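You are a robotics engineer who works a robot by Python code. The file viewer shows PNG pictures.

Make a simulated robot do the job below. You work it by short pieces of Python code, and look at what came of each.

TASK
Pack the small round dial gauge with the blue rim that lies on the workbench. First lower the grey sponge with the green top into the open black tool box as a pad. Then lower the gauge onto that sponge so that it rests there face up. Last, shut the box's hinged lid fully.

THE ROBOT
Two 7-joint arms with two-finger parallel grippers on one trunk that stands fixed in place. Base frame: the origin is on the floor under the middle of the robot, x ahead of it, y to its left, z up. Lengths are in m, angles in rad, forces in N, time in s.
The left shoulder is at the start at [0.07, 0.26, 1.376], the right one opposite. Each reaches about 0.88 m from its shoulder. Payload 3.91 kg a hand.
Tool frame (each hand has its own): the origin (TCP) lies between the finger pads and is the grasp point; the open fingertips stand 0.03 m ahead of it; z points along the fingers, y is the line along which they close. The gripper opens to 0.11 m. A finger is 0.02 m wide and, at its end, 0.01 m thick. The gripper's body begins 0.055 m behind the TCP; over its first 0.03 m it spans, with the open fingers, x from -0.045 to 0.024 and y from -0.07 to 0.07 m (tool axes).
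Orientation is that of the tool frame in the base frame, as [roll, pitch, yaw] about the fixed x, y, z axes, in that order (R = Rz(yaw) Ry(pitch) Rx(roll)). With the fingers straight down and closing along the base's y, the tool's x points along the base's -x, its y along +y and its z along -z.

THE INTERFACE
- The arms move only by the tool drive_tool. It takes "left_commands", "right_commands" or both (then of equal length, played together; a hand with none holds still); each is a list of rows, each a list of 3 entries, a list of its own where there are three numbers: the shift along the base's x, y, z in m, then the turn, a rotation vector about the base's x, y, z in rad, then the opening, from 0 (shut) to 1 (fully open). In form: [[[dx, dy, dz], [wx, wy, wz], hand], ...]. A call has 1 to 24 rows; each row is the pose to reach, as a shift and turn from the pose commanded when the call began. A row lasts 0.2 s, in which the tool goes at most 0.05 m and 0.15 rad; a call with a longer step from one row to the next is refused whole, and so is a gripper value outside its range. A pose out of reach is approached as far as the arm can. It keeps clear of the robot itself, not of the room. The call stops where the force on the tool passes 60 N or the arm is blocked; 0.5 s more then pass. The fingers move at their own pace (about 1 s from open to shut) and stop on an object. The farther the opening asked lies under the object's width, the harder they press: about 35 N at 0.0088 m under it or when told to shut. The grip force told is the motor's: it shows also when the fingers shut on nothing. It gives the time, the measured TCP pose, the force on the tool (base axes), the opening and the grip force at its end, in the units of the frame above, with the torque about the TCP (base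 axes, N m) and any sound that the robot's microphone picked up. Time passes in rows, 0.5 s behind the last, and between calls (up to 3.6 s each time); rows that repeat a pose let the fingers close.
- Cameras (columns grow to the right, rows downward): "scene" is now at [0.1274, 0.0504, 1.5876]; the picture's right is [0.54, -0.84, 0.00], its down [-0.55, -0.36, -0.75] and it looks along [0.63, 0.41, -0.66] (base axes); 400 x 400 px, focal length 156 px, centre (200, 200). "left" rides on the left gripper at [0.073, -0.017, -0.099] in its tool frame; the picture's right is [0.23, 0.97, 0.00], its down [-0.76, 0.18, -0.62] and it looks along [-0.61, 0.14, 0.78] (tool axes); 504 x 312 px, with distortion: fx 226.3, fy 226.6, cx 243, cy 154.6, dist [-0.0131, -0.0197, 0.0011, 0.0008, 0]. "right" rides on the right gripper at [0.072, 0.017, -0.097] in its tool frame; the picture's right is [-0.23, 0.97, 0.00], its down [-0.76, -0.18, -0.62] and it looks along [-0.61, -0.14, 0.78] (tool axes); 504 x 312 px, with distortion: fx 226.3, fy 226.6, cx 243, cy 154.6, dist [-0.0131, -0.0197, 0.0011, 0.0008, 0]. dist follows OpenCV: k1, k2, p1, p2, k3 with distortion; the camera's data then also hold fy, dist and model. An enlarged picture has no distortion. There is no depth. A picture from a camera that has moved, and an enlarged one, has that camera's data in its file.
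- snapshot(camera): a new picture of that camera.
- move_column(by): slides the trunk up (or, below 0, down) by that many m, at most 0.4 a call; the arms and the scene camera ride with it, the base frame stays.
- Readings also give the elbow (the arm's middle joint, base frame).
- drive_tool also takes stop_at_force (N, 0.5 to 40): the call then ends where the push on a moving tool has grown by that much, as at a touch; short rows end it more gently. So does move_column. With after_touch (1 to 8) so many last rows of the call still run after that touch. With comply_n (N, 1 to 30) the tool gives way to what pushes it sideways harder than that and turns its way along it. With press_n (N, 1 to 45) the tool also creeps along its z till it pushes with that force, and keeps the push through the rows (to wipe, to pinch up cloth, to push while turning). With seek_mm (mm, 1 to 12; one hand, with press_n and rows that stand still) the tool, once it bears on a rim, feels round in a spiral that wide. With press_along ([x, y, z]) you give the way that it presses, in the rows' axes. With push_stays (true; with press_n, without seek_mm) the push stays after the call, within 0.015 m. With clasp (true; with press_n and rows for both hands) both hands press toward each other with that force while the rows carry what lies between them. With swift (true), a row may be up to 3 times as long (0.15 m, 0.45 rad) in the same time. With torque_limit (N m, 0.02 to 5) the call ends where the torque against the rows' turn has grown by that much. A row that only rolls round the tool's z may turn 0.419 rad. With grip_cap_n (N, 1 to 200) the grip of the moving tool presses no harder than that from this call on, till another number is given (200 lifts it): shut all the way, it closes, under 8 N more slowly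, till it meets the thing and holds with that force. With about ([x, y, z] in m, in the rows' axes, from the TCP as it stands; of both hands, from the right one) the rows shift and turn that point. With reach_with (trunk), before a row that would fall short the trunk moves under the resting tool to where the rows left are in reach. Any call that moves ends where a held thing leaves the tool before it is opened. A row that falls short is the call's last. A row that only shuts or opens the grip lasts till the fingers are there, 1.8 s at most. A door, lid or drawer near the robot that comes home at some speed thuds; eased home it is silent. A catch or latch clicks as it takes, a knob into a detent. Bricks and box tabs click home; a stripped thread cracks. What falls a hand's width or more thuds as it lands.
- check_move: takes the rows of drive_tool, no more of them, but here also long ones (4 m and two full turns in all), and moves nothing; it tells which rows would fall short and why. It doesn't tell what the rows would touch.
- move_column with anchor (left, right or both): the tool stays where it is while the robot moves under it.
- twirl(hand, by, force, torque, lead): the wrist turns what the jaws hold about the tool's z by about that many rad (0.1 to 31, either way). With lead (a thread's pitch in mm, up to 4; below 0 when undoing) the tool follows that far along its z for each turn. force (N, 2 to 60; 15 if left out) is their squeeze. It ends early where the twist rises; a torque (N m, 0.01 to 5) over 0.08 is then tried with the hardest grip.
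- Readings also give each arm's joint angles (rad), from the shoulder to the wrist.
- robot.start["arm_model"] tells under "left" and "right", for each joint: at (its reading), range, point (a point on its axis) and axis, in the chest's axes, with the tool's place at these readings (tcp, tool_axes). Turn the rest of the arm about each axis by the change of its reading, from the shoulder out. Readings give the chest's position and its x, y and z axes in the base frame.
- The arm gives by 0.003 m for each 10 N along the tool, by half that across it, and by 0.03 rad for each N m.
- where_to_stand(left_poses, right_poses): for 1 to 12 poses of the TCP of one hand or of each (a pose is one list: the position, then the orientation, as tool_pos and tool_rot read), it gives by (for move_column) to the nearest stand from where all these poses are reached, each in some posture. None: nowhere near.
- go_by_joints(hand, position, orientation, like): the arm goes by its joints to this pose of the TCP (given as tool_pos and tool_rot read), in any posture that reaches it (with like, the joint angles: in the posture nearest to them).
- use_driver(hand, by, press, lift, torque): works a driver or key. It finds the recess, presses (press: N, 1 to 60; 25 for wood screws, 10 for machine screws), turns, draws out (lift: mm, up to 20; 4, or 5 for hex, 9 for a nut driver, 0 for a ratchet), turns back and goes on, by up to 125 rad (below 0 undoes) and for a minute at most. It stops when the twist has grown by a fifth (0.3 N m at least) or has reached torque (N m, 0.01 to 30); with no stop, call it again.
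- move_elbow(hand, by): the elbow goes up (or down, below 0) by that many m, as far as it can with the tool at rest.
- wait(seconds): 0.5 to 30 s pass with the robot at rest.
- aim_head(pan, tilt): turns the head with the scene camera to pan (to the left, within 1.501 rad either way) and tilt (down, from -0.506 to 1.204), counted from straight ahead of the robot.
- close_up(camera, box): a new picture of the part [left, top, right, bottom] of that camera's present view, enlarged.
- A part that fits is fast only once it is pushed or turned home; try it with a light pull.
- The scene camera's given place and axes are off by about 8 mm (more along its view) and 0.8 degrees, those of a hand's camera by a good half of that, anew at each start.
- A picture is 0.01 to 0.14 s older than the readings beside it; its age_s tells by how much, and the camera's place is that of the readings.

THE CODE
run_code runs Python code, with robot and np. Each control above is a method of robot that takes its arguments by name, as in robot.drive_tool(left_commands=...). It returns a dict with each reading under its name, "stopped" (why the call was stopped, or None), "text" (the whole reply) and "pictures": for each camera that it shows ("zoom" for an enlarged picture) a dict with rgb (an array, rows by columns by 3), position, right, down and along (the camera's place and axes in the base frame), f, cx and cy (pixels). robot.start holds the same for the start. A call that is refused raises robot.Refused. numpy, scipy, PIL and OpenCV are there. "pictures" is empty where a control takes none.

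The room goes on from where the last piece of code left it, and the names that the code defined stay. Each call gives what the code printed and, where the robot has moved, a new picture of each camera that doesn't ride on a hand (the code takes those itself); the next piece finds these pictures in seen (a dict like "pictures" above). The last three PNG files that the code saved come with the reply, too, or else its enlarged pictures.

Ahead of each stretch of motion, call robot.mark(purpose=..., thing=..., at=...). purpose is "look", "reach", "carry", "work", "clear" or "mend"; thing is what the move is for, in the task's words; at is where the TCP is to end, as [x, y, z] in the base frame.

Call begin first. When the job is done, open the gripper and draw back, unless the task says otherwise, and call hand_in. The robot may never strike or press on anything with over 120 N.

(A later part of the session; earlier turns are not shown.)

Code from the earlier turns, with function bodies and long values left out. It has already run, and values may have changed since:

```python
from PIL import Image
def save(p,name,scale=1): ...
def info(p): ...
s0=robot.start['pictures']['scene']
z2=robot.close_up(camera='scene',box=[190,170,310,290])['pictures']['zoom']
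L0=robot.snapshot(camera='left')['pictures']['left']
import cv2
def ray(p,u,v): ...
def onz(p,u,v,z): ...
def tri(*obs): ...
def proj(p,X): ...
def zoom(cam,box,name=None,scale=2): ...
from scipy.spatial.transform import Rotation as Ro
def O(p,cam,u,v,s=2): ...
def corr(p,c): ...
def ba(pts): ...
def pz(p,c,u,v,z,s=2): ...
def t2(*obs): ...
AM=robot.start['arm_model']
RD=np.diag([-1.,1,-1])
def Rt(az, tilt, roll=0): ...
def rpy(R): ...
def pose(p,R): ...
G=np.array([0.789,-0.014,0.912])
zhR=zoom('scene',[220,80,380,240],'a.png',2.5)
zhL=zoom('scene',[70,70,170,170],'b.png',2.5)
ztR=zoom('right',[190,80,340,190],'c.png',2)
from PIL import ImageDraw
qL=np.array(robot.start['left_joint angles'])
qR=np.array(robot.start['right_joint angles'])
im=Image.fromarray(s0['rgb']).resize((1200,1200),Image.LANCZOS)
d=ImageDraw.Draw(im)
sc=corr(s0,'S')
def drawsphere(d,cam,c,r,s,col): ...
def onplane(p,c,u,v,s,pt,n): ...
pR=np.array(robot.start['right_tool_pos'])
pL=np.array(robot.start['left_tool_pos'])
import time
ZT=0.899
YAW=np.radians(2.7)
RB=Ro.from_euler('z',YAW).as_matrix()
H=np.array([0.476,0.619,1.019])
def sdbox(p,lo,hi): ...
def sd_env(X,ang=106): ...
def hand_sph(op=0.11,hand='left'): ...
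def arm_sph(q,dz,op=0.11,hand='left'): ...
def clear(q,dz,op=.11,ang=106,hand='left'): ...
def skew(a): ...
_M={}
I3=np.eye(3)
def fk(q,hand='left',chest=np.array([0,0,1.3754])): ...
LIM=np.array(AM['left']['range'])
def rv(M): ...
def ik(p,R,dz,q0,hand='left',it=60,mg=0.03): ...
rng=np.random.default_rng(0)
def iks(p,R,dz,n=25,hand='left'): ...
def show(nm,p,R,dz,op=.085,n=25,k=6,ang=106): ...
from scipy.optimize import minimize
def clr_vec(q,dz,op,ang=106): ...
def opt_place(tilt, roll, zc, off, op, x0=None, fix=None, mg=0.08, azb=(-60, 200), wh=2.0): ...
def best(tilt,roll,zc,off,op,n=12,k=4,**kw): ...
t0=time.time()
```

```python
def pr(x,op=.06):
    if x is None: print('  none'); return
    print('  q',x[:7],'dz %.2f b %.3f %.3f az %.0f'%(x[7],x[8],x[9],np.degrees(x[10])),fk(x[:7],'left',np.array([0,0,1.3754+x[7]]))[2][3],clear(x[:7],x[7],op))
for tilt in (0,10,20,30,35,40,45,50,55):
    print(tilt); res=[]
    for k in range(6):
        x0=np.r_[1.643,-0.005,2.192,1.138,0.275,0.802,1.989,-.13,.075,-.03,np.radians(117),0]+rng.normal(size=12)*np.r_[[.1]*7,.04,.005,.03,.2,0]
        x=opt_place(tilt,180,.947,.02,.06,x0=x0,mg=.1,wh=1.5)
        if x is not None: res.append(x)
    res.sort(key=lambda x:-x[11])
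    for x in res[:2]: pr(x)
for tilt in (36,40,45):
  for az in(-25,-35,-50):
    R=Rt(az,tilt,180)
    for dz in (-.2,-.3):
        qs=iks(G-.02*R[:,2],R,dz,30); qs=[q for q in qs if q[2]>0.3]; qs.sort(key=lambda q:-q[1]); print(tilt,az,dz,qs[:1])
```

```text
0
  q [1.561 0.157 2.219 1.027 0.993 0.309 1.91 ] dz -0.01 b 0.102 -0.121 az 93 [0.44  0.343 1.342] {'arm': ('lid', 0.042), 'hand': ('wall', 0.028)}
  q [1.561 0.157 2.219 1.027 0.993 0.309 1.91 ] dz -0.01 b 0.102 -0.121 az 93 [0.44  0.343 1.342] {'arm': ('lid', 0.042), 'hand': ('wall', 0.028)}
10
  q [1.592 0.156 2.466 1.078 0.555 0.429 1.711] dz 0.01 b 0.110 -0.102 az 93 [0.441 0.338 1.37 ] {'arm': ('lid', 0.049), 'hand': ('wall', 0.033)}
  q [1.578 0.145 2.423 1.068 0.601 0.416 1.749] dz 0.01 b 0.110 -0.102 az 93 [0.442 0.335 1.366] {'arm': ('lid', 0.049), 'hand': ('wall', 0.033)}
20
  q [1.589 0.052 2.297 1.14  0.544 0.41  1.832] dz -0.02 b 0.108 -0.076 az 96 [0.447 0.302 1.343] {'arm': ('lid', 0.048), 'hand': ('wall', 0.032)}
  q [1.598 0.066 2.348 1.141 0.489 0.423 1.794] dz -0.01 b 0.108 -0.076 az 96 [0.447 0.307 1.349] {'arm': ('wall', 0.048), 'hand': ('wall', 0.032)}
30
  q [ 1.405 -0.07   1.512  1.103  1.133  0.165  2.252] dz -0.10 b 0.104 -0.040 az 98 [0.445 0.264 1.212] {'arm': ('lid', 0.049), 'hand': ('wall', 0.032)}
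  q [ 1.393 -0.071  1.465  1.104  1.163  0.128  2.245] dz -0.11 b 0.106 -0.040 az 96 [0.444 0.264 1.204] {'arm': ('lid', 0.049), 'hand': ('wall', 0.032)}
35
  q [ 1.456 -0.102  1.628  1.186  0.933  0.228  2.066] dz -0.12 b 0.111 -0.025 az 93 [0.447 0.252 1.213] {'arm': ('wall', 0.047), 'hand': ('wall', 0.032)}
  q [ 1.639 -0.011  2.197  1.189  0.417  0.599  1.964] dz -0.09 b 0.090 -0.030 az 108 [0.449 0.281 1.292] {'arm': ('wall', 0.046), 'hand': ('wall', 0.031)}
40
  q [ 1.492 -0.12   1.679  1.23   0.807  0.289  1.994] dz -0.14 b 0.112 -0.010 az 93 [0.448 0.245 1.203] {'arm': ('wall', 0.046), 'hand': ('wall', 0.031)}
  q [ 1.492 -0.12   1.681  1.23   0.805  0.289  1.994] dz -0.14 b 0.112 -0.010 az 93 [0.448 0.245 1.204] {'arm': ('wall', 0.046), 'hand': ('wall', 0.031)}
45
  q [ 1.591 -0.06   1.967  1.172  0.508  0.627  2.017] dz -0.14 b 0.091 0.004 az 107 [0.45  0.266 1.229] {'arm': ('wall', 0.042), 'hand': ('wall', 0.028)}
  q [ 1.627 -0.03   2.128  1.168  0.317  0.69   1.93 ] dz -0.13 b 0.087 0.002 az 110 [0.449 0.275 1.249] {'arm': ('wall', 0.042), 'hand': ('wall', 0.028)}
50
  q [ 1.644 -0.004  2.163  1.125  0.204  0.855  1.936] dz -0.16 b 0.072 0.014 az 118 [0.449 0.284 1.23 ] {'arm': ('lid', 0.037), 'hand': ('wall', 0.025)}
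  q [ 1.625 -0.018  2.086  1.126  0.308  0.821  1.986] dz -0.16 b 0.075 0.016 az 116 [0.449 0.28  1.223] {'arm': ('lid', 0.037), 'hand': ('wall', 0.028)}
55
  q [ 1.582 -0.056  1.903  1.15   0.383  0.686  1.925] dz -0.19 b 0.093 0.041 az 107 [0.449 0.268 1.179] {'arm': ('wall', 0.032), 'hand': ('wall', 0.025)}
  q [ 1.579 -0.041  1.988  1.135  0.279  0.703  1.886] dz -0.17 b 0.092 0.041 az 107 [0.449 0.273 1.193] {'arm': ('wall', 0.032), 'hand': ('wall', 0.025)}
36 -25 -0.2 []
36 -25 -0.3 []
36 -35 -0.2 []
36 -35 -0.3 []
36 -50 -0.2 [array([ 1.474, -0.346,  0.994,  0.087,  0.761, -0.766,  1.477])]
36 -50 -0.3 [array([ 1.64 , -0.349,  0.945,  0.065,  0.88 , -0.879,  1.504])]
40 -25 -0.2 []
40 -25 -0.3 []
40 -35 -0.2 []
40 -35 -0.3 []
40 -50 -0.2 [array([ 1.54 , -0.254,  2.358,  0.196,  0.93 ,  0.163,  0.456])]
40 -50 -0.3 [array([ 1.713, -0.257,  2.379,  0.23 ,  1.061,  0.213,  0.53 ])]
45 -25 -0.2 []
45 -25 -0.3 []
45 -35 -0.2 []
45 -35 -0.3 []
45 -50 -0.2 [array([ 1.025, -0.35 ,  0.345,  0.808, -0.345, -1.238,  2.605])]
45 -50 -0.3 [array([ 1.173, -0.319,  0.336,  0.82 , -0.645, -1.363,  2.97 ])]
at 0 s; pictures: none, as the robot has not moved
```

```python
for roll in (180,0):
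  for tilt in (0,10,20,33,36,40,45):
    print(roll,tilt); res=[]
    for k in range(10):
        az=rng.uniform(20,130); bx,by,dz=.11,rng.uniform(-.12,0),rng.uniform(-.1,.04)
        R=Rt(az,tilt,roll); c=H+RB@[bx,by,0]; c[2]=.947
        q=ik(c-.02*R[:,2],R,dz,[1.459,0.525,-2.486,0.85,-0.989,-0.049,(.5 if roll else -2.6)+np.radians(az-86)])[0]
        x=opt_place(tilt,roll,.947,.02,.06,x0=np.r_[q,dz,bx,by,np.radians(az),0],mg=.05,wh=1.5)
        if x is not None: res.append(x)
    res.sort(key=lambda x:-x[11])
    for x in res[:1]: pr(x)
zaL=zoom('scene',[0,0,140,140],'a.png',2.5)
```

```text
180 0
  q [ 1.491  0.566 -2.516  0.852 -0.686  0.522  0.624] dz 0.04 b 0.122 -0.127 az 93 [0.396 0.447 1.364] {'arm': ('lid', 0.032), 'hand': ('wall', 0.022)}
180 10
  q [ 1.497  0.539 -2.516  0.891 -0.795  0.353  0.623] dz 0.04 b 0.117 -0.109 az 93 [0.401 0.438 1.366] {'arm': ('lid', 0.039), 'hand': ('wall', 0.026)}
180 20
  q [ 1.509  0.541 -2.516  1.003 -0.884  0.14   0.653] dz 0.04 b 0.100 -0.091 az 91 [0.401 0.439 1.37 ] {'arm': ('lid', 0.039), 'hand': ('wall', 0.026)}
180 33
  q [ 1.485  0.472 -2.516  0.9   -0.99  -0.012  0.543] dz 0.02 b 0.127 -0.062 az 85 [0.412 0.416 1.337] {'arm': ('lid', 0.025), 'hand': ('wall', 0.021)}
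180 36
  q [ 1.226  0.234 -2.516  0.085 -1.332  0.367  0.476] dz 0.00 b 0.091 -0.056 az 112 [0.412 0.33  1.229] {'arm': ('lid', 0.024), 'hand': ('wall', 0.023)}
180 40
  q [ 1.47   0.471 -2.516  0.957 -1.07  -0.139  0.634] dz 0.01 b 0.108 -0.049 az 87 [0.411 0.415 1.33 ] {'arm': ('lid', 0.016), 'hand': ('wall', 0.019)}
180 45
  q [ 1.25   0.238 -2.516  0.085 -1.326  0.187  0.35 ] dz -0.03 b 0.109 -0.024 az 104 [0.415 0.331 1.202] {'arm': ('wall', 0.022), 'hand': ('wall', 0.015)}
0 0
  q [ 1.509  0.565 -2.516  0.911 -0.683  0.486 -2.487] dz 0.04 b 0.119 -0.140 az 93 [0.397 0.447 1.37 ] {'arm': ('lid', 0.036), 'hand': ('wall', 0.024)}
0 10
  q [ 1.543  0.567 -2.441  1.012 -0.871  0.264 -2.501] dz 0.03 b 0.111 -0.130 az 93 [0.399 0.446 1.368] {'arm': ('wall', 0.039), 'hand': ('wall', 0.026)}
0 20
  q [ 1.472  0.509 -2.516  0.755 -1.057  0.412 -2.155] dz 0.02 b 0.078 -0.064 az 124 [0.405 0.428 1.335] {'arm': ('lid', 0.028), 'hand': ('wall', 0.019)}
0 33
  q [ 1.476  0.525 -2.516  0.846 -1.     0.028 -2.607] dz 0.01 b 0.111 -0.021 az 91 [0.403 0.434 1.33 ] {'arm': ('lid', 0.017), 'hand': ('wall', 0.012)}
0 36
  q [ 1.468  0.521 -2.516  0.861 -0.971 -0.056 -2.672] dz 0.01 b 0.123 -0.019 az 85 [0.403 0.432 1.328] {'arm': ('lid', 0.015), 'hand': ('wall', 0.01)}
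0 40
  q [ 1.455  0.567 -2.516  1.023 -0.912 -0.266 -2.688] dz 0.03 b 0.110 -0.021 az 77 [0.394 0.448 1.344] {'arm': ('lid', 0.008), 'hand': ('wall', 0.005)}
0 45
  q [ 1.248  0.25  -2.516  0.085 -1.416  0.227 -2.712] dz -0.03 b 0.079 -0.023 az 112 [0.414 0.336 1.2  ] {'arm': ('lid', 0.018), 'hand': ('wall', 0.012)}
at 0 s; pictures: a.png
```

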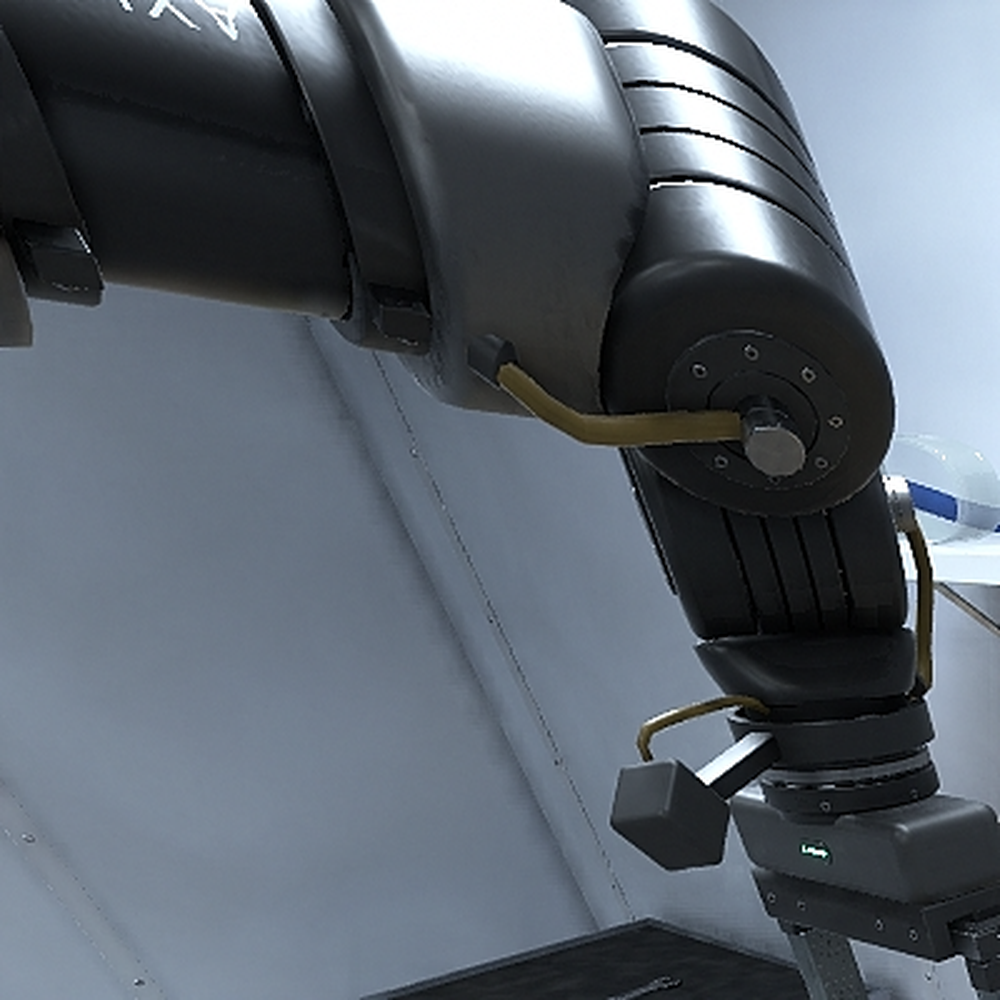

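```python
def CH(dz): return np.array([0,0,1.3754+dz])
def manifold(p,R,dz,n=12,step=.12,mg=.04):
    p=np.array(p,float); out=[]
    for q0 in iks(p,R,dz,n):
        if any(np.linalg.norm(q0-q)<step*1.2 for q in out): continue
        seg=[q0]
        for sg in(1,-1):
            q=q0; prev=None
            for k in range(120):
                pp,RR,ps,ax=fk(q,'left',CH(dz)); J=np.r_[np.cross(ax,pp-ps).T,ax.T]; nv=np.linalg.svd(J)[2][-1]
                if prev is None: nv=nv*sg*np.sign(nv[2])
                elif nv@prev<0: nv=-nv
                prev=nv; qn=q+step*nv
                if (qn<LIM[:,0]+mg-.02).any() or (qn>LIM[:,1]-mg+.02).any(): break
                qn,e=ik(p,R,dz,qn)
                if e>0 or np.linalg.norm(qn-q)<step/3: break
                q=qn; seg=seg+[q] if sg>0 else [q]+seg
        out+=seg
    return out
def jpath(qa,qb,dz,op=.11,n=21,qr=None):
    Q=[qa+(qb-qa)*t for t in np.linspace(0,1,n)]; F=[fk(q,'left',CH(dz)) for q in Q]; Pp=np.array([f[0] for f in F])
    a,b=Pp[0],Pp[-1]; u=(b-a); t=np.clip((Pp-a)@u/(u@u),0,1); dev=np.linalg.norm(Pp-a-np.outer(t,u),axis=1).max()
    c=[clr_vec(q,dz,op) for q in Q]; tl=[np.degrees(np.arccos(-f[1][2,2])) for f in F]
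    return dict(dev=round(dev,3),sink=round(min(a[2],b[2])-Pp[:,2].min(),3),L=round(np.linalg.norm(np.diff(Pp,axis=0),axis=1).sum(),2),ca=round(min(x[0].min() for x in c),3),ch=round(min(x[1].min() for x in c),3),tilt=(round(min(tl)),round(max(tl))))
def fmt(d): return ' '.join('%s=%s'%(k,v) for k,v in d.items())
SP=np.array([.672,.354,.915])
for tilt in (15,30):
  for roll in(0,180):
    dz=-.14; R=Rt(0,tilt,roll); M=manifold(SP-.018*R[:,2],R,dz); print(tilt,roll,len(M))
    for q in M[::5]: print('  ',q,clear(q,dz,.085)['arm'],fmt(jpath(qL,q,0)))
zh1=zoom('scene',[112,188,150,218],'a.png',2.5)
zh2=zoom('left',[260,5,375,60],'b.png',2)
```

```text
15 0 58
   [ 1.869  0.49  -2.493  1.339 -0.683  0.214  2.505] ('lid', 0.008) dev=0.263 sink=0.097 L=0.87 ca=-0.069 ch=-0.066 tilt=(0, 37)
   [ 1.714  0.594 -2.087  1.275 -0.984  0.067  2.298] ('lid', -0.021) dev=0.265 sink=0.076 L=0.83 ca=-0.066 ch=-0.064 tilt=(0, 31)
   [ 1.526  0.636 -1.657  1.2   -1.23  -0.132  2.122] ('lid', -0.06) dev=0.266 sink=0.059 L=0.82 ca=-0.071 ch=-0.068 tilt=(0, 25)
   [ 1.339  0.617 -1.217  1.119 -1.435 -0.377  1.975] ('lid', -0.073) dev=0.268 sink=0.048 L=0.81 ca=-0.055 ch=-0.053 tilt=(0, 22)
   [ 0.785  0.19  -0.177  1.311  0.828 -1.916 -0.735] ('wall', 0.034) dev=0.325 sink=0.002 L=0.91 ca=-0.077 ch=0.017 tilt=(0, 87)
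   [ 0.742  0.132  0.016  1.379  0.364 -1.883 -0.424] ('wall', 0.034) dev=0.304 sink=0.002 L=0.84 ca=-0.075 ch=0.017 tilt=(0, 79)
   [ 0.74   0.073  0.21   1.393 -0.108 -1.877 -0.116] ('wall', 0.034) dev=0.29 sink=0.002 L=0.8 ca=-0.078 ch=0.012 tilt=(0, 72)
   [ 0.779  0.023  0.4    1.354 -0.579 -1.894  0.193] ('wall', 0.022) dev=0.283 sink=0.003 L=0.79 ca=-0.078 ch=-0.002 tilt=(0, 65)
   [ 0.853 -0.009  0.584  1.261 -1.037 -1.944  0.507] ('wall', 0.008) dev=0.286 sink=0.005 L=0.81 ca=-0.079 ch=-0.023 tilt=(0, 58)
   [ 1.481 -0.285  1.546  1.151  1.359 -0.276 -2.403] ('wall', 0.034) dev=0.489 sink=0.017 L=1.99 ca=-0.048 ch=-0.047 tilt=(0, 167)
   [ 1.657 -0.256  1.953  1.238  1.114 -0.027 -2.58 ] ('wall', 0.034) dev=0.541 sink=0.03 L=2.19 ca=-0.072 ch=-0.065 tilt=(0, 171)
   [ 1.815 -0.165  2.34   1.314  0.813  0.16  -2.791] ('wall', 0.034) dev=0.593 sink=0.052 L=2.36 ca=-0.054 ch=-0.054 tilt=(0, 163)
15 180 46
   [ 1.869  0.49  -2.494  1.339 -0.682  0.214 -0.636] ('lid', 0.008) dev=0.263 sink=0.097 L=0.87 ca=-0.069 ch=-0.066 tilt=(0, 37)
   [ 1.715  0.594 -2.088  1.275 -0.983  0.067 -0.843] ('lid', -0.021) dev=0.265 sink=0.076 L=0.83 ca=-0.066 ch=-0.064 tilt=(0, 31)
   [ 1.527  0.637 -1.658  1.201 -1.23  -0.131 -1.019] ('lid', -0.06) dev=0.266 sink=0.059 L=0.82 ca=-0.071 ch=-0.068 tilt=(0, 25)
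   [ 1.339  0.617 -1.218  1.12  -1.435 -0.377 -1.165] ('lid', -0.073) dev=0.268 sink=0.048 L=0.81 ca=-0.055 ch=-0.053 tilt=(0, 22)
   [ 1.556 -0.281  1.72   1.19   1.262 -0.164  0.667] ('wall', 0.034) dev=0.51 sink=0.021 L=2.07 ca=-0.051 ch=-0.052 tilt=(0, 170)
   [ 1.728 -0.225  2.12   1.273  0.993  0.061  0.476] ('wall', 0.034) dev=0.564 sink=0.039 L=2.26 ca=-0.059 ch=-0.054 tilt=(0, 168)
   [ 1.87  -0.111  2.495  1.341  0.669  0.219  0.253] ('wall', 0.034) dev=0.613 sink=0.063 L=2.42 ca=-0.069 ch=-0.071 tilt=(0, 160)
   [ 0.796  0.199 -0.211  1.294  0.906 -1.925  2.353] ('wall', 0.034) dev=0.33 sink=0.003 L=0.92 ca=-0.074 ch=0.021 tilt=(0, 88)
   [ 0.746  0.143 -0.017  1.371  0.446 -1.887  2.664] ('wall', 0.034) dev=0.307 sink=0.002 L=0.85 ca=-0.076 ch=0.017 tilt=(0, 81)
   [ 0.737  0.083  0.177  1.394 -0.026 -1.876  2.972] ('wall', 0.034) dev=0.291 sink=0.002 L=0.81 ca=-0.078 ch=0.017 tilt=(0, 73)
30 0 53
   [ 0.727  0.145 -0.168  1.424  1.388 -1.748 -1.248] ('wall', 0.026) dev=0.309 sink=0.0 L=0.95 ca=-0.075 ch=0.025 tilt=(0, 101)
   [ 0.655  0.105 -0.039  1.524  0.934 -1.707 -0.904] ('wall', 0.026) dev=0.283 sink=0.0 L=0.83 ca=-0.075 ch=0.025 tilt=(0, 93)
   [ 0.611  0.062  0.104  1.582  0.464 -1.688 -0.57 ] ('wall', 0.026) dev=0.26 sink=0.0 L=0.75 ca=-0.073 ch=0.025 tilt=(0, 85)
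   [ 0.604  0.02   0.259  1.6   -0.014 -1.683 -0.246] ('wall', 0.026) dev=0.243 sink=0.0 L=0.7 ca=-0.079 ch=0.013 tilt=(0, 77)
   [ 0.633 -0.013  0.413  1.58  -0.491 -1.689  0.079] ('lid', 0.01) dev=0.234 sink=0.0 L=0.68 ca=-0.078 ch=-0.007 tilt=(0, 69)
   [ 0.693 -0.028  0.553  1.52  -0.961 -1.708  0.414] ('wall', -0.007) dev=0.233 sink=0.0 L=0.69 ca=-0.074 ch=-0.024 tilt=(0, 61)
   [ 0.777 -0.029  0.674  1.417 -1.415 -1.752  0.758] ('wall', -0.016) dev=0.241 sink=0.002 L=0.72 ca=-0.079 ch=-0.028 tilt=(0, 52)
   [ 1.748  0.712 -2.183  1.555 -0.725 -0.248  2.388] ('lid', -0.036) dev=0.26 sink=0.066 L=0.81 ca=-0.072 ch=-0.069 tilt=(0, 30)
   [ 1.515  0.787 -1.734  1.521 -0.956 -0.368  2.221] ('lid', -0.073) dev=0.257 sink=0.046 L=0.79 ca=-0.069 ch=-0.066 tilt=(0, 30)
   [ 1.265  0.784 -1.276  1.481 -1.159 -0.516  2.07 ] ('lid', -0.072) dev=0.252 sink=0.032 L=0.77 ca=-0.058 ch=-0.058 tilt=(0, 30)
   [ 1.042  0.703 -0.823  1.434 -1.353 -0.703  1.921] ('lid', -0.075) dev=0.246 sink=0.025 L=0.75 ca=-0.048 ch=-0.055 tilt=(0, 30)
30 180 48
   [ 0.733  0.149 -0.179  1.415  1.424 -1.754  1.866] ('wall', 0.026) dev=0.311 sink=0.0 L=0.96 ca=-0.074 ch=0.025 tilt=(0, 101)
   [ 0.659  0.108 -0.05   1.518  0.972 -1.709  2.21 ] ('wall', 0.026) dev=0.285 sink=0.0 L=0.84 ca=-0.075 ch=0.025 tilt=(0, 94)
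   [ 0.613  0.066  0.092  1.579  0.503 -1.689  2.544] ('wall', 0.026) dev=0.262 sink=0.0 L=0.75 ca=-0.073 ch=0.025 tilt=(0, 85)
   [ 0.603  0.023  0.246  1.601  0.026 -1.683  2.869] ('wall', 0.026) dev=0.244 sink=0.0 L=0.7 ca=-0.078 ch=0.022 tilt=(0, 77)
   [ 1.66  -0.342  1.997  1.518  0.973 -0.378  0.422] ('wall', 0.026) dev=0.526 sink=0.023 L=2.14 ca=-0.047 ch=-0.047 tilt=(0, 171)
   [ 1.847 -0.205  2.398  1.56   0.691 -0.234  0.218] ('wall', 0.026) dev=0.595 sink=0.051 L=2.36 ca=-0.075 ch=-0.066 tilt=(0, 168)
   [ 1.769  0.7   -2.227  1.559 -0.699 -0.237 -0.735] ('lid', -0.035) dev=0.26 sink=0.069 L=0.82 ca=-0.074 ch=-0.069 tilt=(0, 30)
   [ 1.54   0.784 -1.78   1.525 -0.934 -0.355 -0.904] ('lid', -0.069) dev=0.257 sink=0.048 L=0.79 ca=-0.07 ch=-0.067 tilt=(0, 30)
   [ 1.289  0.788 -1.323  1.486 -1.139 -0.499 -1.057] ('lid', -0.073) dev=0.252 sink=0.034 L=0.77 ca=-0.06 ch=-0.059 tilt=(0, 30)
   [ 1.062  0.715 -0.869  1.44  -1.333 -0.682 -1.205] ('lid', -0.074) dev=0.246 sink=0.026 L=0.75 ca=-0.049 ch=-0.054 tilt=(0, 30)
at 0 s; pictures: a.png, b.png
```

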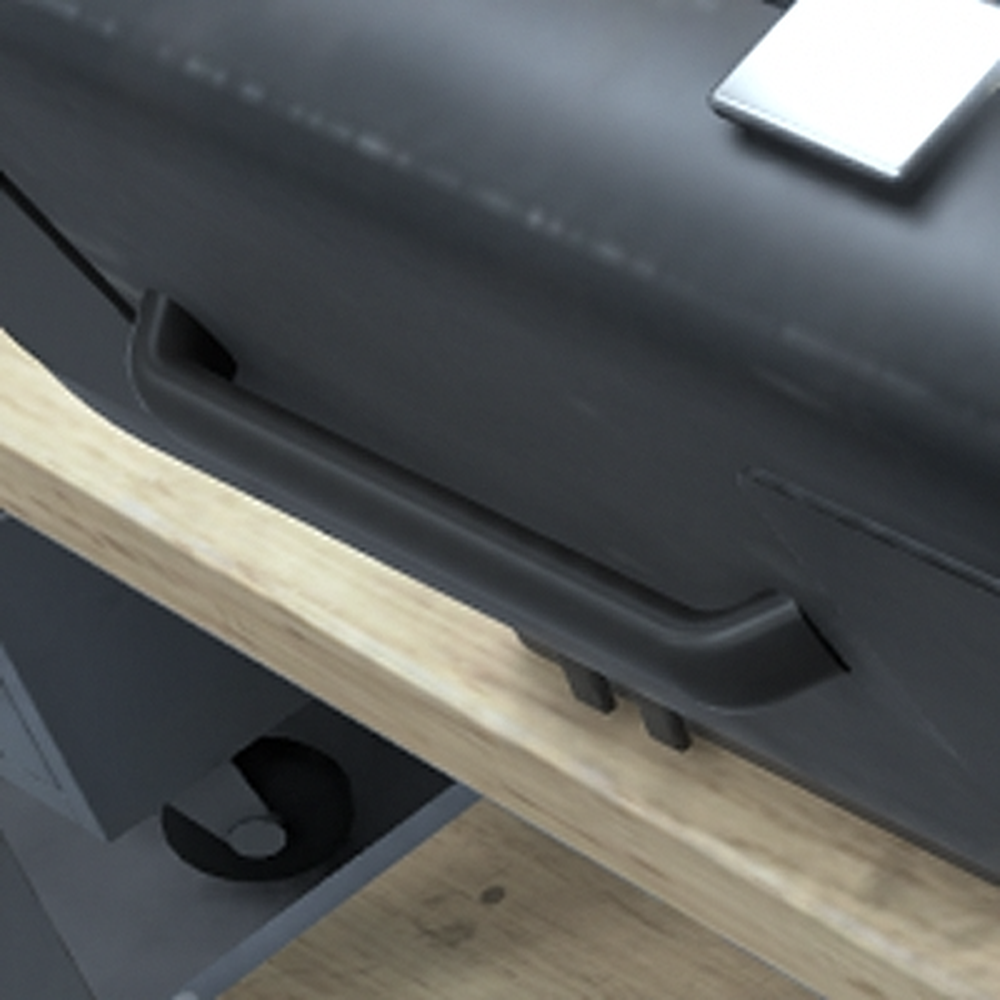

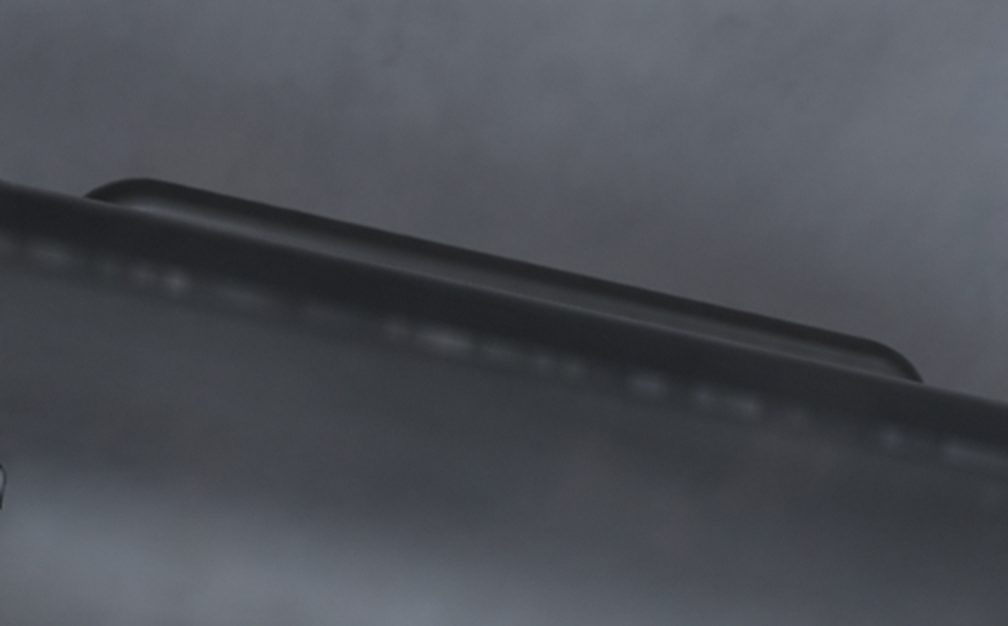

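```python
Gc=np.array([.788,-.013,ZT+.017])
for tilt in (38,41,44):
  for az in(-40,-48,-56):
    R=Rt(az,tilt,180)
    for dz in (-.24,-.3):
        p=Gc-.021*R[:,2]; o=[]
        for q3 in(1.8,2.1,2.4):
            q,e=ik(p,R,dz,[1.7,-.3,q3,.45,1.,.2,.5])
            if e==0: o.append(q)
        print(tilt,az,dz,*o)
for tilt in (10,15,20,25):
    R=Rt(0,tilt,180)
    for dz in (-.05,-.12):
        q,e=ik(SP-.018*R[:,2],R,dz,[1.7,-.2,2.15,1.27,1.,.06,.48]); print('sponge',tilt,dz,q,e,clear(q,dz,.085))
    R=Rt(92.7,tilt,180); c=H+RB@[.107,-.01,0]; c[2]=.921
    for dz in (-.05,-.12):
        for q3 in (1.6,2.1):
            q,e=ik(c-.018*R[:,2],R,dz,[1.5,-.05,q3,1.1,1.,.2,2.]); print('   place',tilt,dz,q,e,clear(q,dz,.085))
```

```text
38 -40 -0.24
38 -40 -0.3
38 -48 -0.24 [ 1.623 -0.279  2.23   0.203  1.022  0.126  0.616] [ 1.651 -0.307  2.279  0.303  1.005  0.128  0.541] [ 1.682 -0.319  2.384  0.394  0.968  0.173  0.437]
38 -48 -0.3 [ 1.729 -0.261  2.428  0.236  1.053  0.297  0.541] [ 1.727 -0.259  2.427  0.229  1.054  0.299  0.545] [ 1.759 -0.285  2.451  0.328  1.033  0.282  0.485]
38 -56 -0.24
38 -56 -0.3
41 -40 -0.24
41 -40 -0.3
41 -48 -0.24 [ 1.72  -0.371  2.356  0.561  0.949  0.03   0.373] [ 1.72  -0.371  2.358  0.562  0.948  0.03   0.372] [ 1.719 -0.371  2.354  0.56   0.95   0.029  0.374]
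41 -48 -0.3 [ 1.761 -0.371  2.105  0.437  1.098 -0.081  0.612] [ 1.784 -0.365  2.23   0.481  1.068  0.002  0.525] [ 1.808 -0.358  2.351  0.53   1.029  0.077  0.437]
41 -56 -0.24
41 -56 -0.3
44 -40 -0.24
44 -40 -0.3
44 -48 -0.24 [ 1.77  -0.371  2.518  0.706  0.869  0.018  0.204] [ 1.774 -0.368  2.536  0.711  0.862  0.027  0.191] [ 1.772 -0.37   2.527  0.708  0.866  0.023  0.198]
44 -48 -0.3 [ 1.864 -0.371  2.496  0.7    0.948  0.058  0.27 ] [ 1.869 -0.367  2.518  0.707  0.938  0.07   0.253] [ 1.864 -0.37   2.496  0.7    0.948  0.058  0.269]
44 -56 -0.24 [ 1.597 -0.214  2.409  0.198  1.024  0.119  0.365] [ 1.604 -0.22   2.409  0.218  1.023  0.112  0.356] [ 1.621 -0.233  2.429  0.273  1.016  0.108  0.318]
44 -56 -0.3 [ 1.706 -0.212  2.494  0.241  1.076  0.203  0.36 ] [ 1.696 -0.205  2.497  0.213  1.078  0.215  0.371] [ 1.708 -0.214  2.498  0.249  1.074  0.204  0.353]
sponge 10 -0.05 [ 1.555 -0.135  2.191  1.019  0.917  0.151  0.575] 0.0 {'arm': ('wall', 0.036), 'hand': ('bench', 0.002)}
sponge 10 -0.12 [ 1.687 -0.173  2.15   1.135  1.005  0.183  0.538] 0.0 {'arm': ('wall', 0.036), 'hand': ('bench', 0.002)}
   place 10 -0.05 [1.424 0.336 1.938 0.614 1.123 0.274 2.155] 0.0 {'arm': ('lid', -0.022), 'hand': ('bench', 0.008)}
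   place 10 -0.05 [1.476 0.33  2.095 0.712 1.    0.381 2.004] 0.0 {'arm': ('lid', -0.014), 'hand': ('bench', 0.008)}
   place 10 -0.12 [1.556 0.277 1.847 0.782 1.211 0.269 2.074] 0.0 {'arm': ('lid', -0.032), 'hand': ('bench', 0.008)}
   place 10 -0.12 [1.616 0.278 2.007 0.864 1.077 0.388 1.944] 0.0 {'arm': ('lid', -0.022), 'hand': ('bench', 0.008)}
sponge 15 -0.05 [ 1.564 -0.181  2.179  1.143  0.869  0.007  0.523] 0.0 {'arm': ('wall', 0.034), 'hand': ('bench', 0.002)}
sponge 15 -0.12 [ 1.695 -0.217  2.138  1.253  0.962  0.046  0.481] 0.0 {'arm': ('wall', 0.034), 'hand': ('bench', 0.002)}
   place 15 -0.05 [1.414 0.238 1.864 0.749 1.063 0.223 2.134] 0.0 {'arm': ('lid', -0.018), 'hand': ('bench', 0.008)}
   place 15 -0.05 [1.471 0.24  2.029 0.825 0.934 0.329 1.992] 0.0 {'arm': ('lid', -0.007), 'hand': ('bench', 0.008)}
   place 15 -0.12 [1.536 0.19  1.787 0.894 1.153 0.23  2.053] 0.0 {'arm': ('lid', -0.014), 'hand': ('bench', 0.008)}
   place 15 -0.12 [1.601 0.195 1.952 0.962 1.013 0.343 1.927] 0.0 {'arm': ('lid', -0.009), 'hand': ('bench', 0.008)}
sponge 20 -0.05 [ 1.566 -0.216  2.178  1.244  0.824 -0.129  0.484] 0.0 {'arm': ('wall', 0.032), 'hand': ('bench', 0.001)}
sponge 20 -0.12 [ 1.698 -0.251  2.136  1.352  0.923 -0.086  0.435] 0.0 {'arm': ('wall', 0.032), 'hand': ('bench', 0.001)}
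   place 20 -0.05 [1.393 0.159 1.81  0.844 1.004 0.199 2.134] 0.0 {'arm': ('lid', -0.005), 'hand': ('bench', 0.007)}
   place 20 -0.05 [1.455 0.165 1.981 0.907 0.868 0.3   1.994] 0.0 {'arm': ('lid', -0.001), 'hand': ('bench', 0.007)}
   place 20 -0.12 [1.51  0.115 1.738 0.979 1.095 0.206 2.048] 0.0 {'arm': ('lid', 0.001), 'hand': ('bench', 0.007)}
   place 20 -0.12 [1.58  0.121 1.908 1.038 0.949 0.312 1.924] 0.0 {'arm': ('lid', 0.003), 'hand': ('bench', 0.007)}
sponge 25 -0.05 [ 1.565 -0.243  2.185  1.328  0.779 -0.261  0.455] 0.0 {'arm': ('wall', 0.029), 'hand': ('bench', 0.001)}
sponge 25 -0.12 [ 1.697 -0.277  2.14   1.437  0.886 -0.215  0.398] 0.0 {'arm': ('wall', 0.029), 'hand': ('bench', 0.001)}
   place 25 -0.05 [1.367 0.092 1.767 0.913 0.945 0.191 2.146] 0.0 {'arm': ('lid', 0.008), 'hand': ('bench', 0.007)}
   place 25 -0.05 [1.432 0.099 1.942 0.968 0.803 0.285 2.007] 0.0 {'arm': ('lid', 0.01), 'hand': ('bench', 0.007)}
   place 25 -0.12 [1.479 0.049 1.697 1.047 1.037 0.193 2.055] 0.0 {'arm': ('lid', 0.015), 'hand': ('bench', 0.007)}
   place 25 -0.12 [1.552 0.055 1.871 1.098 0.885 0.292 1.932] 0.0 {'arm': ('lid', 0.016), 'hand': ('bench', 0.007)}
at 0 s; pictures: none, as the robot has not moved
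```

```python
for tilt in (35,38,41):
    print(tilt); res=[]
    for k in range(8):
        x0=np.r_[1.55,-0.05,1.9,1.15,0.6,0.4,-1.15,-.12,.1,-.0,np.radians(100),0]+rng.normal(size=12)*np.r_[[.1]*7,.03,.005,.01,.15,0]
        x=opt_place(tilt,0,.951,.021,.085,x0=x0,mg=.1,wh=1.5,fix={7:(-.3,-.11)})
        if x is not None: res.append(x)
    res.sort(key=lambda x:-x[11])
    for x in res[:2]: pr(x,.085)
for tilt in (35,38,41):
  for az in(-25,-33):
    for dz in(-.16,-.22):
        R=Rt(az,tilt,0); M=manifold(Gc-.021*R[:,2],R,dz); M=[q for q in M if q[2]>-.9]; print(tilt,az,dz,len(M))
        for q in M[::5]: print('  ',q,fk(q,'left',CH(dz))[2][3],clear(q,dz,.07)['arm'])
print('pan',t2(O(z2,'S',284,292,1),O(ztR,'R',320,188)), 'tray',t2(O(z2,'S',239,186,1),O(ztR,'R',565,391)),t2(O(z2,'S',221,235,1),O(ztR,'R',524,232)))
for z in(.92,.93,.94,.95):
    print(z,[pz(ztR,'R',u,v,z)[:2] for u,v in[(172,188),(468,188),(320,55),(320,321)]],[pz(z2,'S',u,v,z,1)[:2] for u,v in[(224,277),(342,310),(265,243),(302,346)]],[pz(L0,'L',u,v,z)[:2] for u,v in[(78,130),(50,167)]])
```

```text
35
  q [ 1.58  -0.034  1.873  1.163  0.786  0.504 -1.005] dz -0.12 b 0.088 -0.013 az 107 [0.449 0.276 1.25 ] {'arm': ('lid', 0.041), 'hand': ('wall', 0.027)}
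  q [ 1.61  -0.036  1.872  1.17   0.773  0.496 -1.078] dz -0.14 b 0.097 -0.010 az 104 [0.449 0.276 1.244] {'arm': ('lid', 0.04), 'hand': ('wall', 0.027)}
38
  q [ 1.598 -0.036  1.907  1.145  0.724  0.591 -0.995] dz -0.13 b 0.089 -0.011 az 110 [0.449 0.275 1.245] {'arm': ('lid', 0.043), 'hand': ('wall', 0.029)}
  q [ 1.598 -0.035  1.914  1.145  0.716  0.592 -0.998] dz -0.13 b 0.089 -0.011 az 110 [0.449 0.276 1.246] {'arm': ('lid', 0.043), 'hand': ('wall', 0.029)}
41
  q [ 1.56  -0.039  1.891  1.112  0.702  0.614 -0.965] dz -0.12 b 0.089 -0.006 az 110 [0.449 0.274 1.238] {'arm': ('lid', 0.044), 'hand': ('wall', 0.029)}
  q [ 1.593 -0.038  1.957  1.136  0.62   0.639 -1.028] dz -0.13 b 0.089 -0.006 az 110 [0.449 0.274 1.244] {'arm': ('lid', 0.044), 'hand': ('wall', 0.029)}
35 -25 -0.16 20
   [ 1.301 -0.125 -0.887  0.486 -0.856 -0.653  1.149] [0.434 0.189 1.135] ('bench', 0.095)
   [ 1.173 -0.145 -0.541  0.599 -0.719 -0.933  0.815] [0.423 0.189 1.096] ('bench', 0.095)
   [ 1.059 -0.21  -0.297  0.72  -0.457 -1.124  0.419] [0.405 0.172 1.061] ('bench', 0.095)
   [ 0.998 -0.298 -0.152  0.783 -0.098 -1.2   -0.012] [0.389 0.144 1.046] ('bench', 0.09)
35 -25 -0.22 21
   [ 1.385 -0.119 -0.832  0.52  -0.988 -0.709  1.229] [0.44  0.192 1.107] ('bench', 0.095)
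   [ 1.256 -0.147 -0.481  0.627 -0.867 -1.015  0.92 ] [0.432 0.19  1.066] ('bench', 0.095)
   [ 1.135 -0.212 -0.244  0.764 -0.607 -1.232  0.54 ] [0.417 0.173 1.027] ('bench', 0.067)
   [ 1.063 -0.289 -0.142  0.854 -0.23  -1.326  0.121] [0.401 0.148 1.007] ('bench', 0.049)
   [ 1.051 -0.366 -0.082  0.859  0.183 -1.331 -0.301] [0.391 0.122 1.007] ('bench', 0.053)
35 -33 -0.16 20
   [ 1.332 -0.135 -0.873  0.38  -0.882 -0.533  0.987] [0.436 0.185 1.147] ('bench', 0.095)
   [ 1.211 -0.142 -0.507  0.505 -0.781 -0.84   0.689] [0.428 0.191 1.11 ] ('bench', 0.095)
   [ 1.092 -0.202 -0.223  0.646 -0.562 -1.075  0.324] [0.412 0.177 1.072] ('bench', 0.095)
   [ 1.02  -0.291 -0.052  0.742 -0.225 -1.193 -0.096] [0.395 0.15  1.052] ('bench', 0.095)
35 -33 -0.22 22
   [ 1.412 -0.12  -0.824  0.433 -1.006 -0.596  1.071] [0.441 0.192 1.117] ('bench', 0.095)
   [ 1.291 -0.139 -0.452  0.541 -0.916 -0.923  0.792] [0.436 0.194 1.079] ('bench', 0.095)
   [ 1.167 -0.204 -0.172  0.689 -0.704 -1.182  0.444] [0.422 0.178 1.038] ('bench', 0.078)
   [ 1.085 -0.288 -0.034  0.808 -0.354 -1.315  0.035] [0.405 0.151 1.014] ('bench', 0.055)
   [ 1.064 -0.365  0.026  0.842  0.057 -1.345 -0.385] [0.394 0.125 1.011] ('bench', 0.055)
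38 -25 -0.16 19
   [ 1.226 -0.079 -0.834  0.643 -0.814 -0.728  1.123] [0.43  0.207 1.108] ('bench', 0.09)
   [ 1.098 -0.129 -0.503  0.727 -0.658 -0.971  0.753] [0.415 0.196 1.07 ] ('bench', 0.09)
   [ 0.996 -0.214 -0.276  0.816 -0.379 -1.125  0.332] [0.395 0.171 1.04 ] ('bench', 0.084)
   [ 0.948 -0.312 -0.131  0.855 -0.022 -1.177 -0.107] [0.379 0.14  1.031] ('bench', 0.08)
38 -25 -0.22 22
   [ 1.34  -0.07  -0.863  0.663 -0.971 -0.718  1.285] [0.44  0.21  1.089] ('bench', 0.09)
   [ 1.209 -0.118 -0.508  0.735 -0.859 -1.004  0.951] [0.429 0.2   1.048] ('bench', 0.087)
   [ 1.092 -0.196 -0.266  0.844 -0.605 -1.208  0.555] [0.412 0.178 1.012] ('bench', 0.052)
   [ 1.021 -0.28  -0.154  0.922 -0.238 -1.3    0.128] [0.395 0.151 0.992] ('bench', 0.038)
   [ 1.006 -0.364 -0.085  0.929  0.167 -1.306 -0.299] [0.384 0.123 0.993] ('bench', 0.042)
38 -33 -0.16 19
   [ 1.255 -0.076 -0.827  0.565 -0.858 -0.605  0.996] [0.433 0.208 1.119] ('bench', 0.09)
   [ 1.135 -0.12  -0.464  0.642 -0.749 -0.88   0.656] [0.421 0.201 1.083] ('bench', 0.09)
   [ 1.028 -0.204 -0.192  0.748 -0.516 -1.083  0.261] [0.402 0.177 1.051] ('bench', 0.09)
   [ 0.97  -0.305 -0.025  0.819 -0.178 -1.178 -0.171] [0.385 0.146 1.037] ('bench', 0.083)
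38 -33 -0.22 21
   [ 1.352 -0.065 -0.828  0.601 -0.993 -0.622  1.124] [0.442 0.213 1.094] ('bench', 0.09)
   [ 1.231 -0.113 -0.454  0.664 -0.912 -0.927  0.813] [0.432 0.204 1.057] ('bench', 0.09)
   [ 1.116 -0.195 -0.173  0.779 -0.699 -1.168  0.442] [0.416 0.181 1.02 ] ('bench', 0.06)
   [ 1.04  -0.287 -0.03   0.879 -0.354 -1.293  0.023] [0.398 0.152 0.999] ('bench', 0.043)
   [ 1.021 -0.371  0.039  0.91   0.05  -1.323 -0.402] [0.387 0.124 0.997] ('bench', 0.045)
41 -25 -0.16 19
   [ 1.19  -0.039 -0.87   0.748 -0.776 -0.724  1.153] [0.428 0.221 1.094] ('bench', 0.085)
   [ 1.059 -0.103 -0.534  0.808 -0.634 -0.948  0.767] [0.41  0.205 1.055] ('bench', 0.085)
   [ 0.957 -0.199 -0.296  0.879 -0.37  -1.093  0.338] [0.389 0.176 1.027] ('bench', 0.072)
   [ 0.908 -0.308 -0.134  0.913 -0.031 -1.144 -0.108] [0.372 0.141 1.018] ('bench', 0.071)
41 -25 -0.22 21
   [ 1.296 -0.03  -0.871  0.778 -0.934 -0.737  1.301] [0.439 0.225 1.072] ('bench', 0.085)
   [ 1.16  -0.095 -0.52   0.832 -0.825 -1.002  0.946] [0.425 0.209 1.03 ] ('bench', 0.069)
   [ 1.046 -0.185 -0.28   0.921 -0.572 -1.187  0.535] [0.405 0.182 0.996] ('bench', 0.038)
   [ 0.979 -0.278 -0.159  0.984 -0.212 -1.27   0.101] [0.388 0.151 0.979] ('bench', 0.028)
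   [ 0.965 -0.371 -0.075  0.986  0.181 -1.273 -0.332] [0.377 0.12  0.981] ('bench', 0.035)
41 -33 -0.16 19
   [ 1.209 -0.033 -0.84   0.683 -0.825 -0.611  1.02 ] [0.43  0.224 1.101] ('bench', 0.085)
   [ 1.086 -0.097 -0.475  0.734 -0.729 -0.865  0.661] [0.415 0.209 1.065] ('bench', 0.085)
   [ 0.984 -0.195 -0.195  0.817 -0.509 -1.056  0.254] [0.395 0.18  1.036] ('bench', 0.079)
   [ 0.929 -0.306 -0.013  0.877 -0.186 -1.149 -0.184] [0.377 0.145 1.024] ('bench', 0.074)
41 -33 -0.22 21
   [ 1.307 -0.021 -0.842  0.723 -0.963 -0.628  1.156] [0.44  0.229 1.077] ('bench', 0.085)
   [ 1.183 -0.088 -0.467  0.763 -0.895 -0.914  0.827] [0.428 0.213 1.039] ('bench', 0.078)
   [ 1.071 -0.184 -0.18   0.854 -0.692 -1.143  0.442] [0.41  0.185 1.005] ('bench', 0.045)
   [ 1.    -0.287 -0.026  0.94  -0.358 -1.265  0.015] [0.392 0.152 0.985] ('bench', 0.033)
   [ 0.981 -0.371  0.05   0.969  0.005 -1.296 -0.383] [0.381 0.124 0.985] ('bench', 0.037)
pan (array([ 0.594, -0.03 ,  0.939]), [0.0024, 0.0024]) tray (array([0.755, 0.072, 0.926]), [0.0005, 0.0005]) (array([0.649, 0.066, 0.924]), [0.0, 0.0])
0.92 [array([ 0.587, -0.104]), array([0.62 , 0.043]), array([ 0.535, -0.013]), array([ 0.682, -0.051])] [array([0.587, 0.041]), array([ 0.625, -0.105]), array([0.674, 0.008]), array([ 0.547, -0.071])] [array([0.62 , 0.035]), array([ 0.679, -0.018])]
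0.93 [array([ 0.582, -0.101]), array([0.615, 0.043]), array([ 0.531, -0.011]), array([ 0.675, -0.049])] [array([0.58 , 0.041]), array([ 0.617, -0.102]), array([0.666, 0.008]), array([ 0.54 , -0.069])] [array([0.615, 0.043]), array([ 0.673, -0.009])]
0.94 [array([ 0.577, -0.098]), array([0.61 , 0.043]), array([ 0.528, -0.01 ]), array([ 0.669, -0.047])] [array([0.573, 0.041]), array([ 0.61, -0.1 ]), array([0.658, 0.009]), array([ 0.534, -0.068])] [array([0.61 , 0.051]), array([ 0.667, -0.   ])]
0.95 [array([ 0.572, -0.095]), array([0.604, 0.044]), array([ 0.524, -0.009]), array([ 0.663, -0.045])] [array([0.566, 0.041]), array([ 0.602, -0.098]), array([0.649, 0.01 ]), array([ 0.528, -0.066])] [array([0.605, 0.059]), array([0.661, 0.009])]
at 0 s; pictures: none, as the robot has not moved
```

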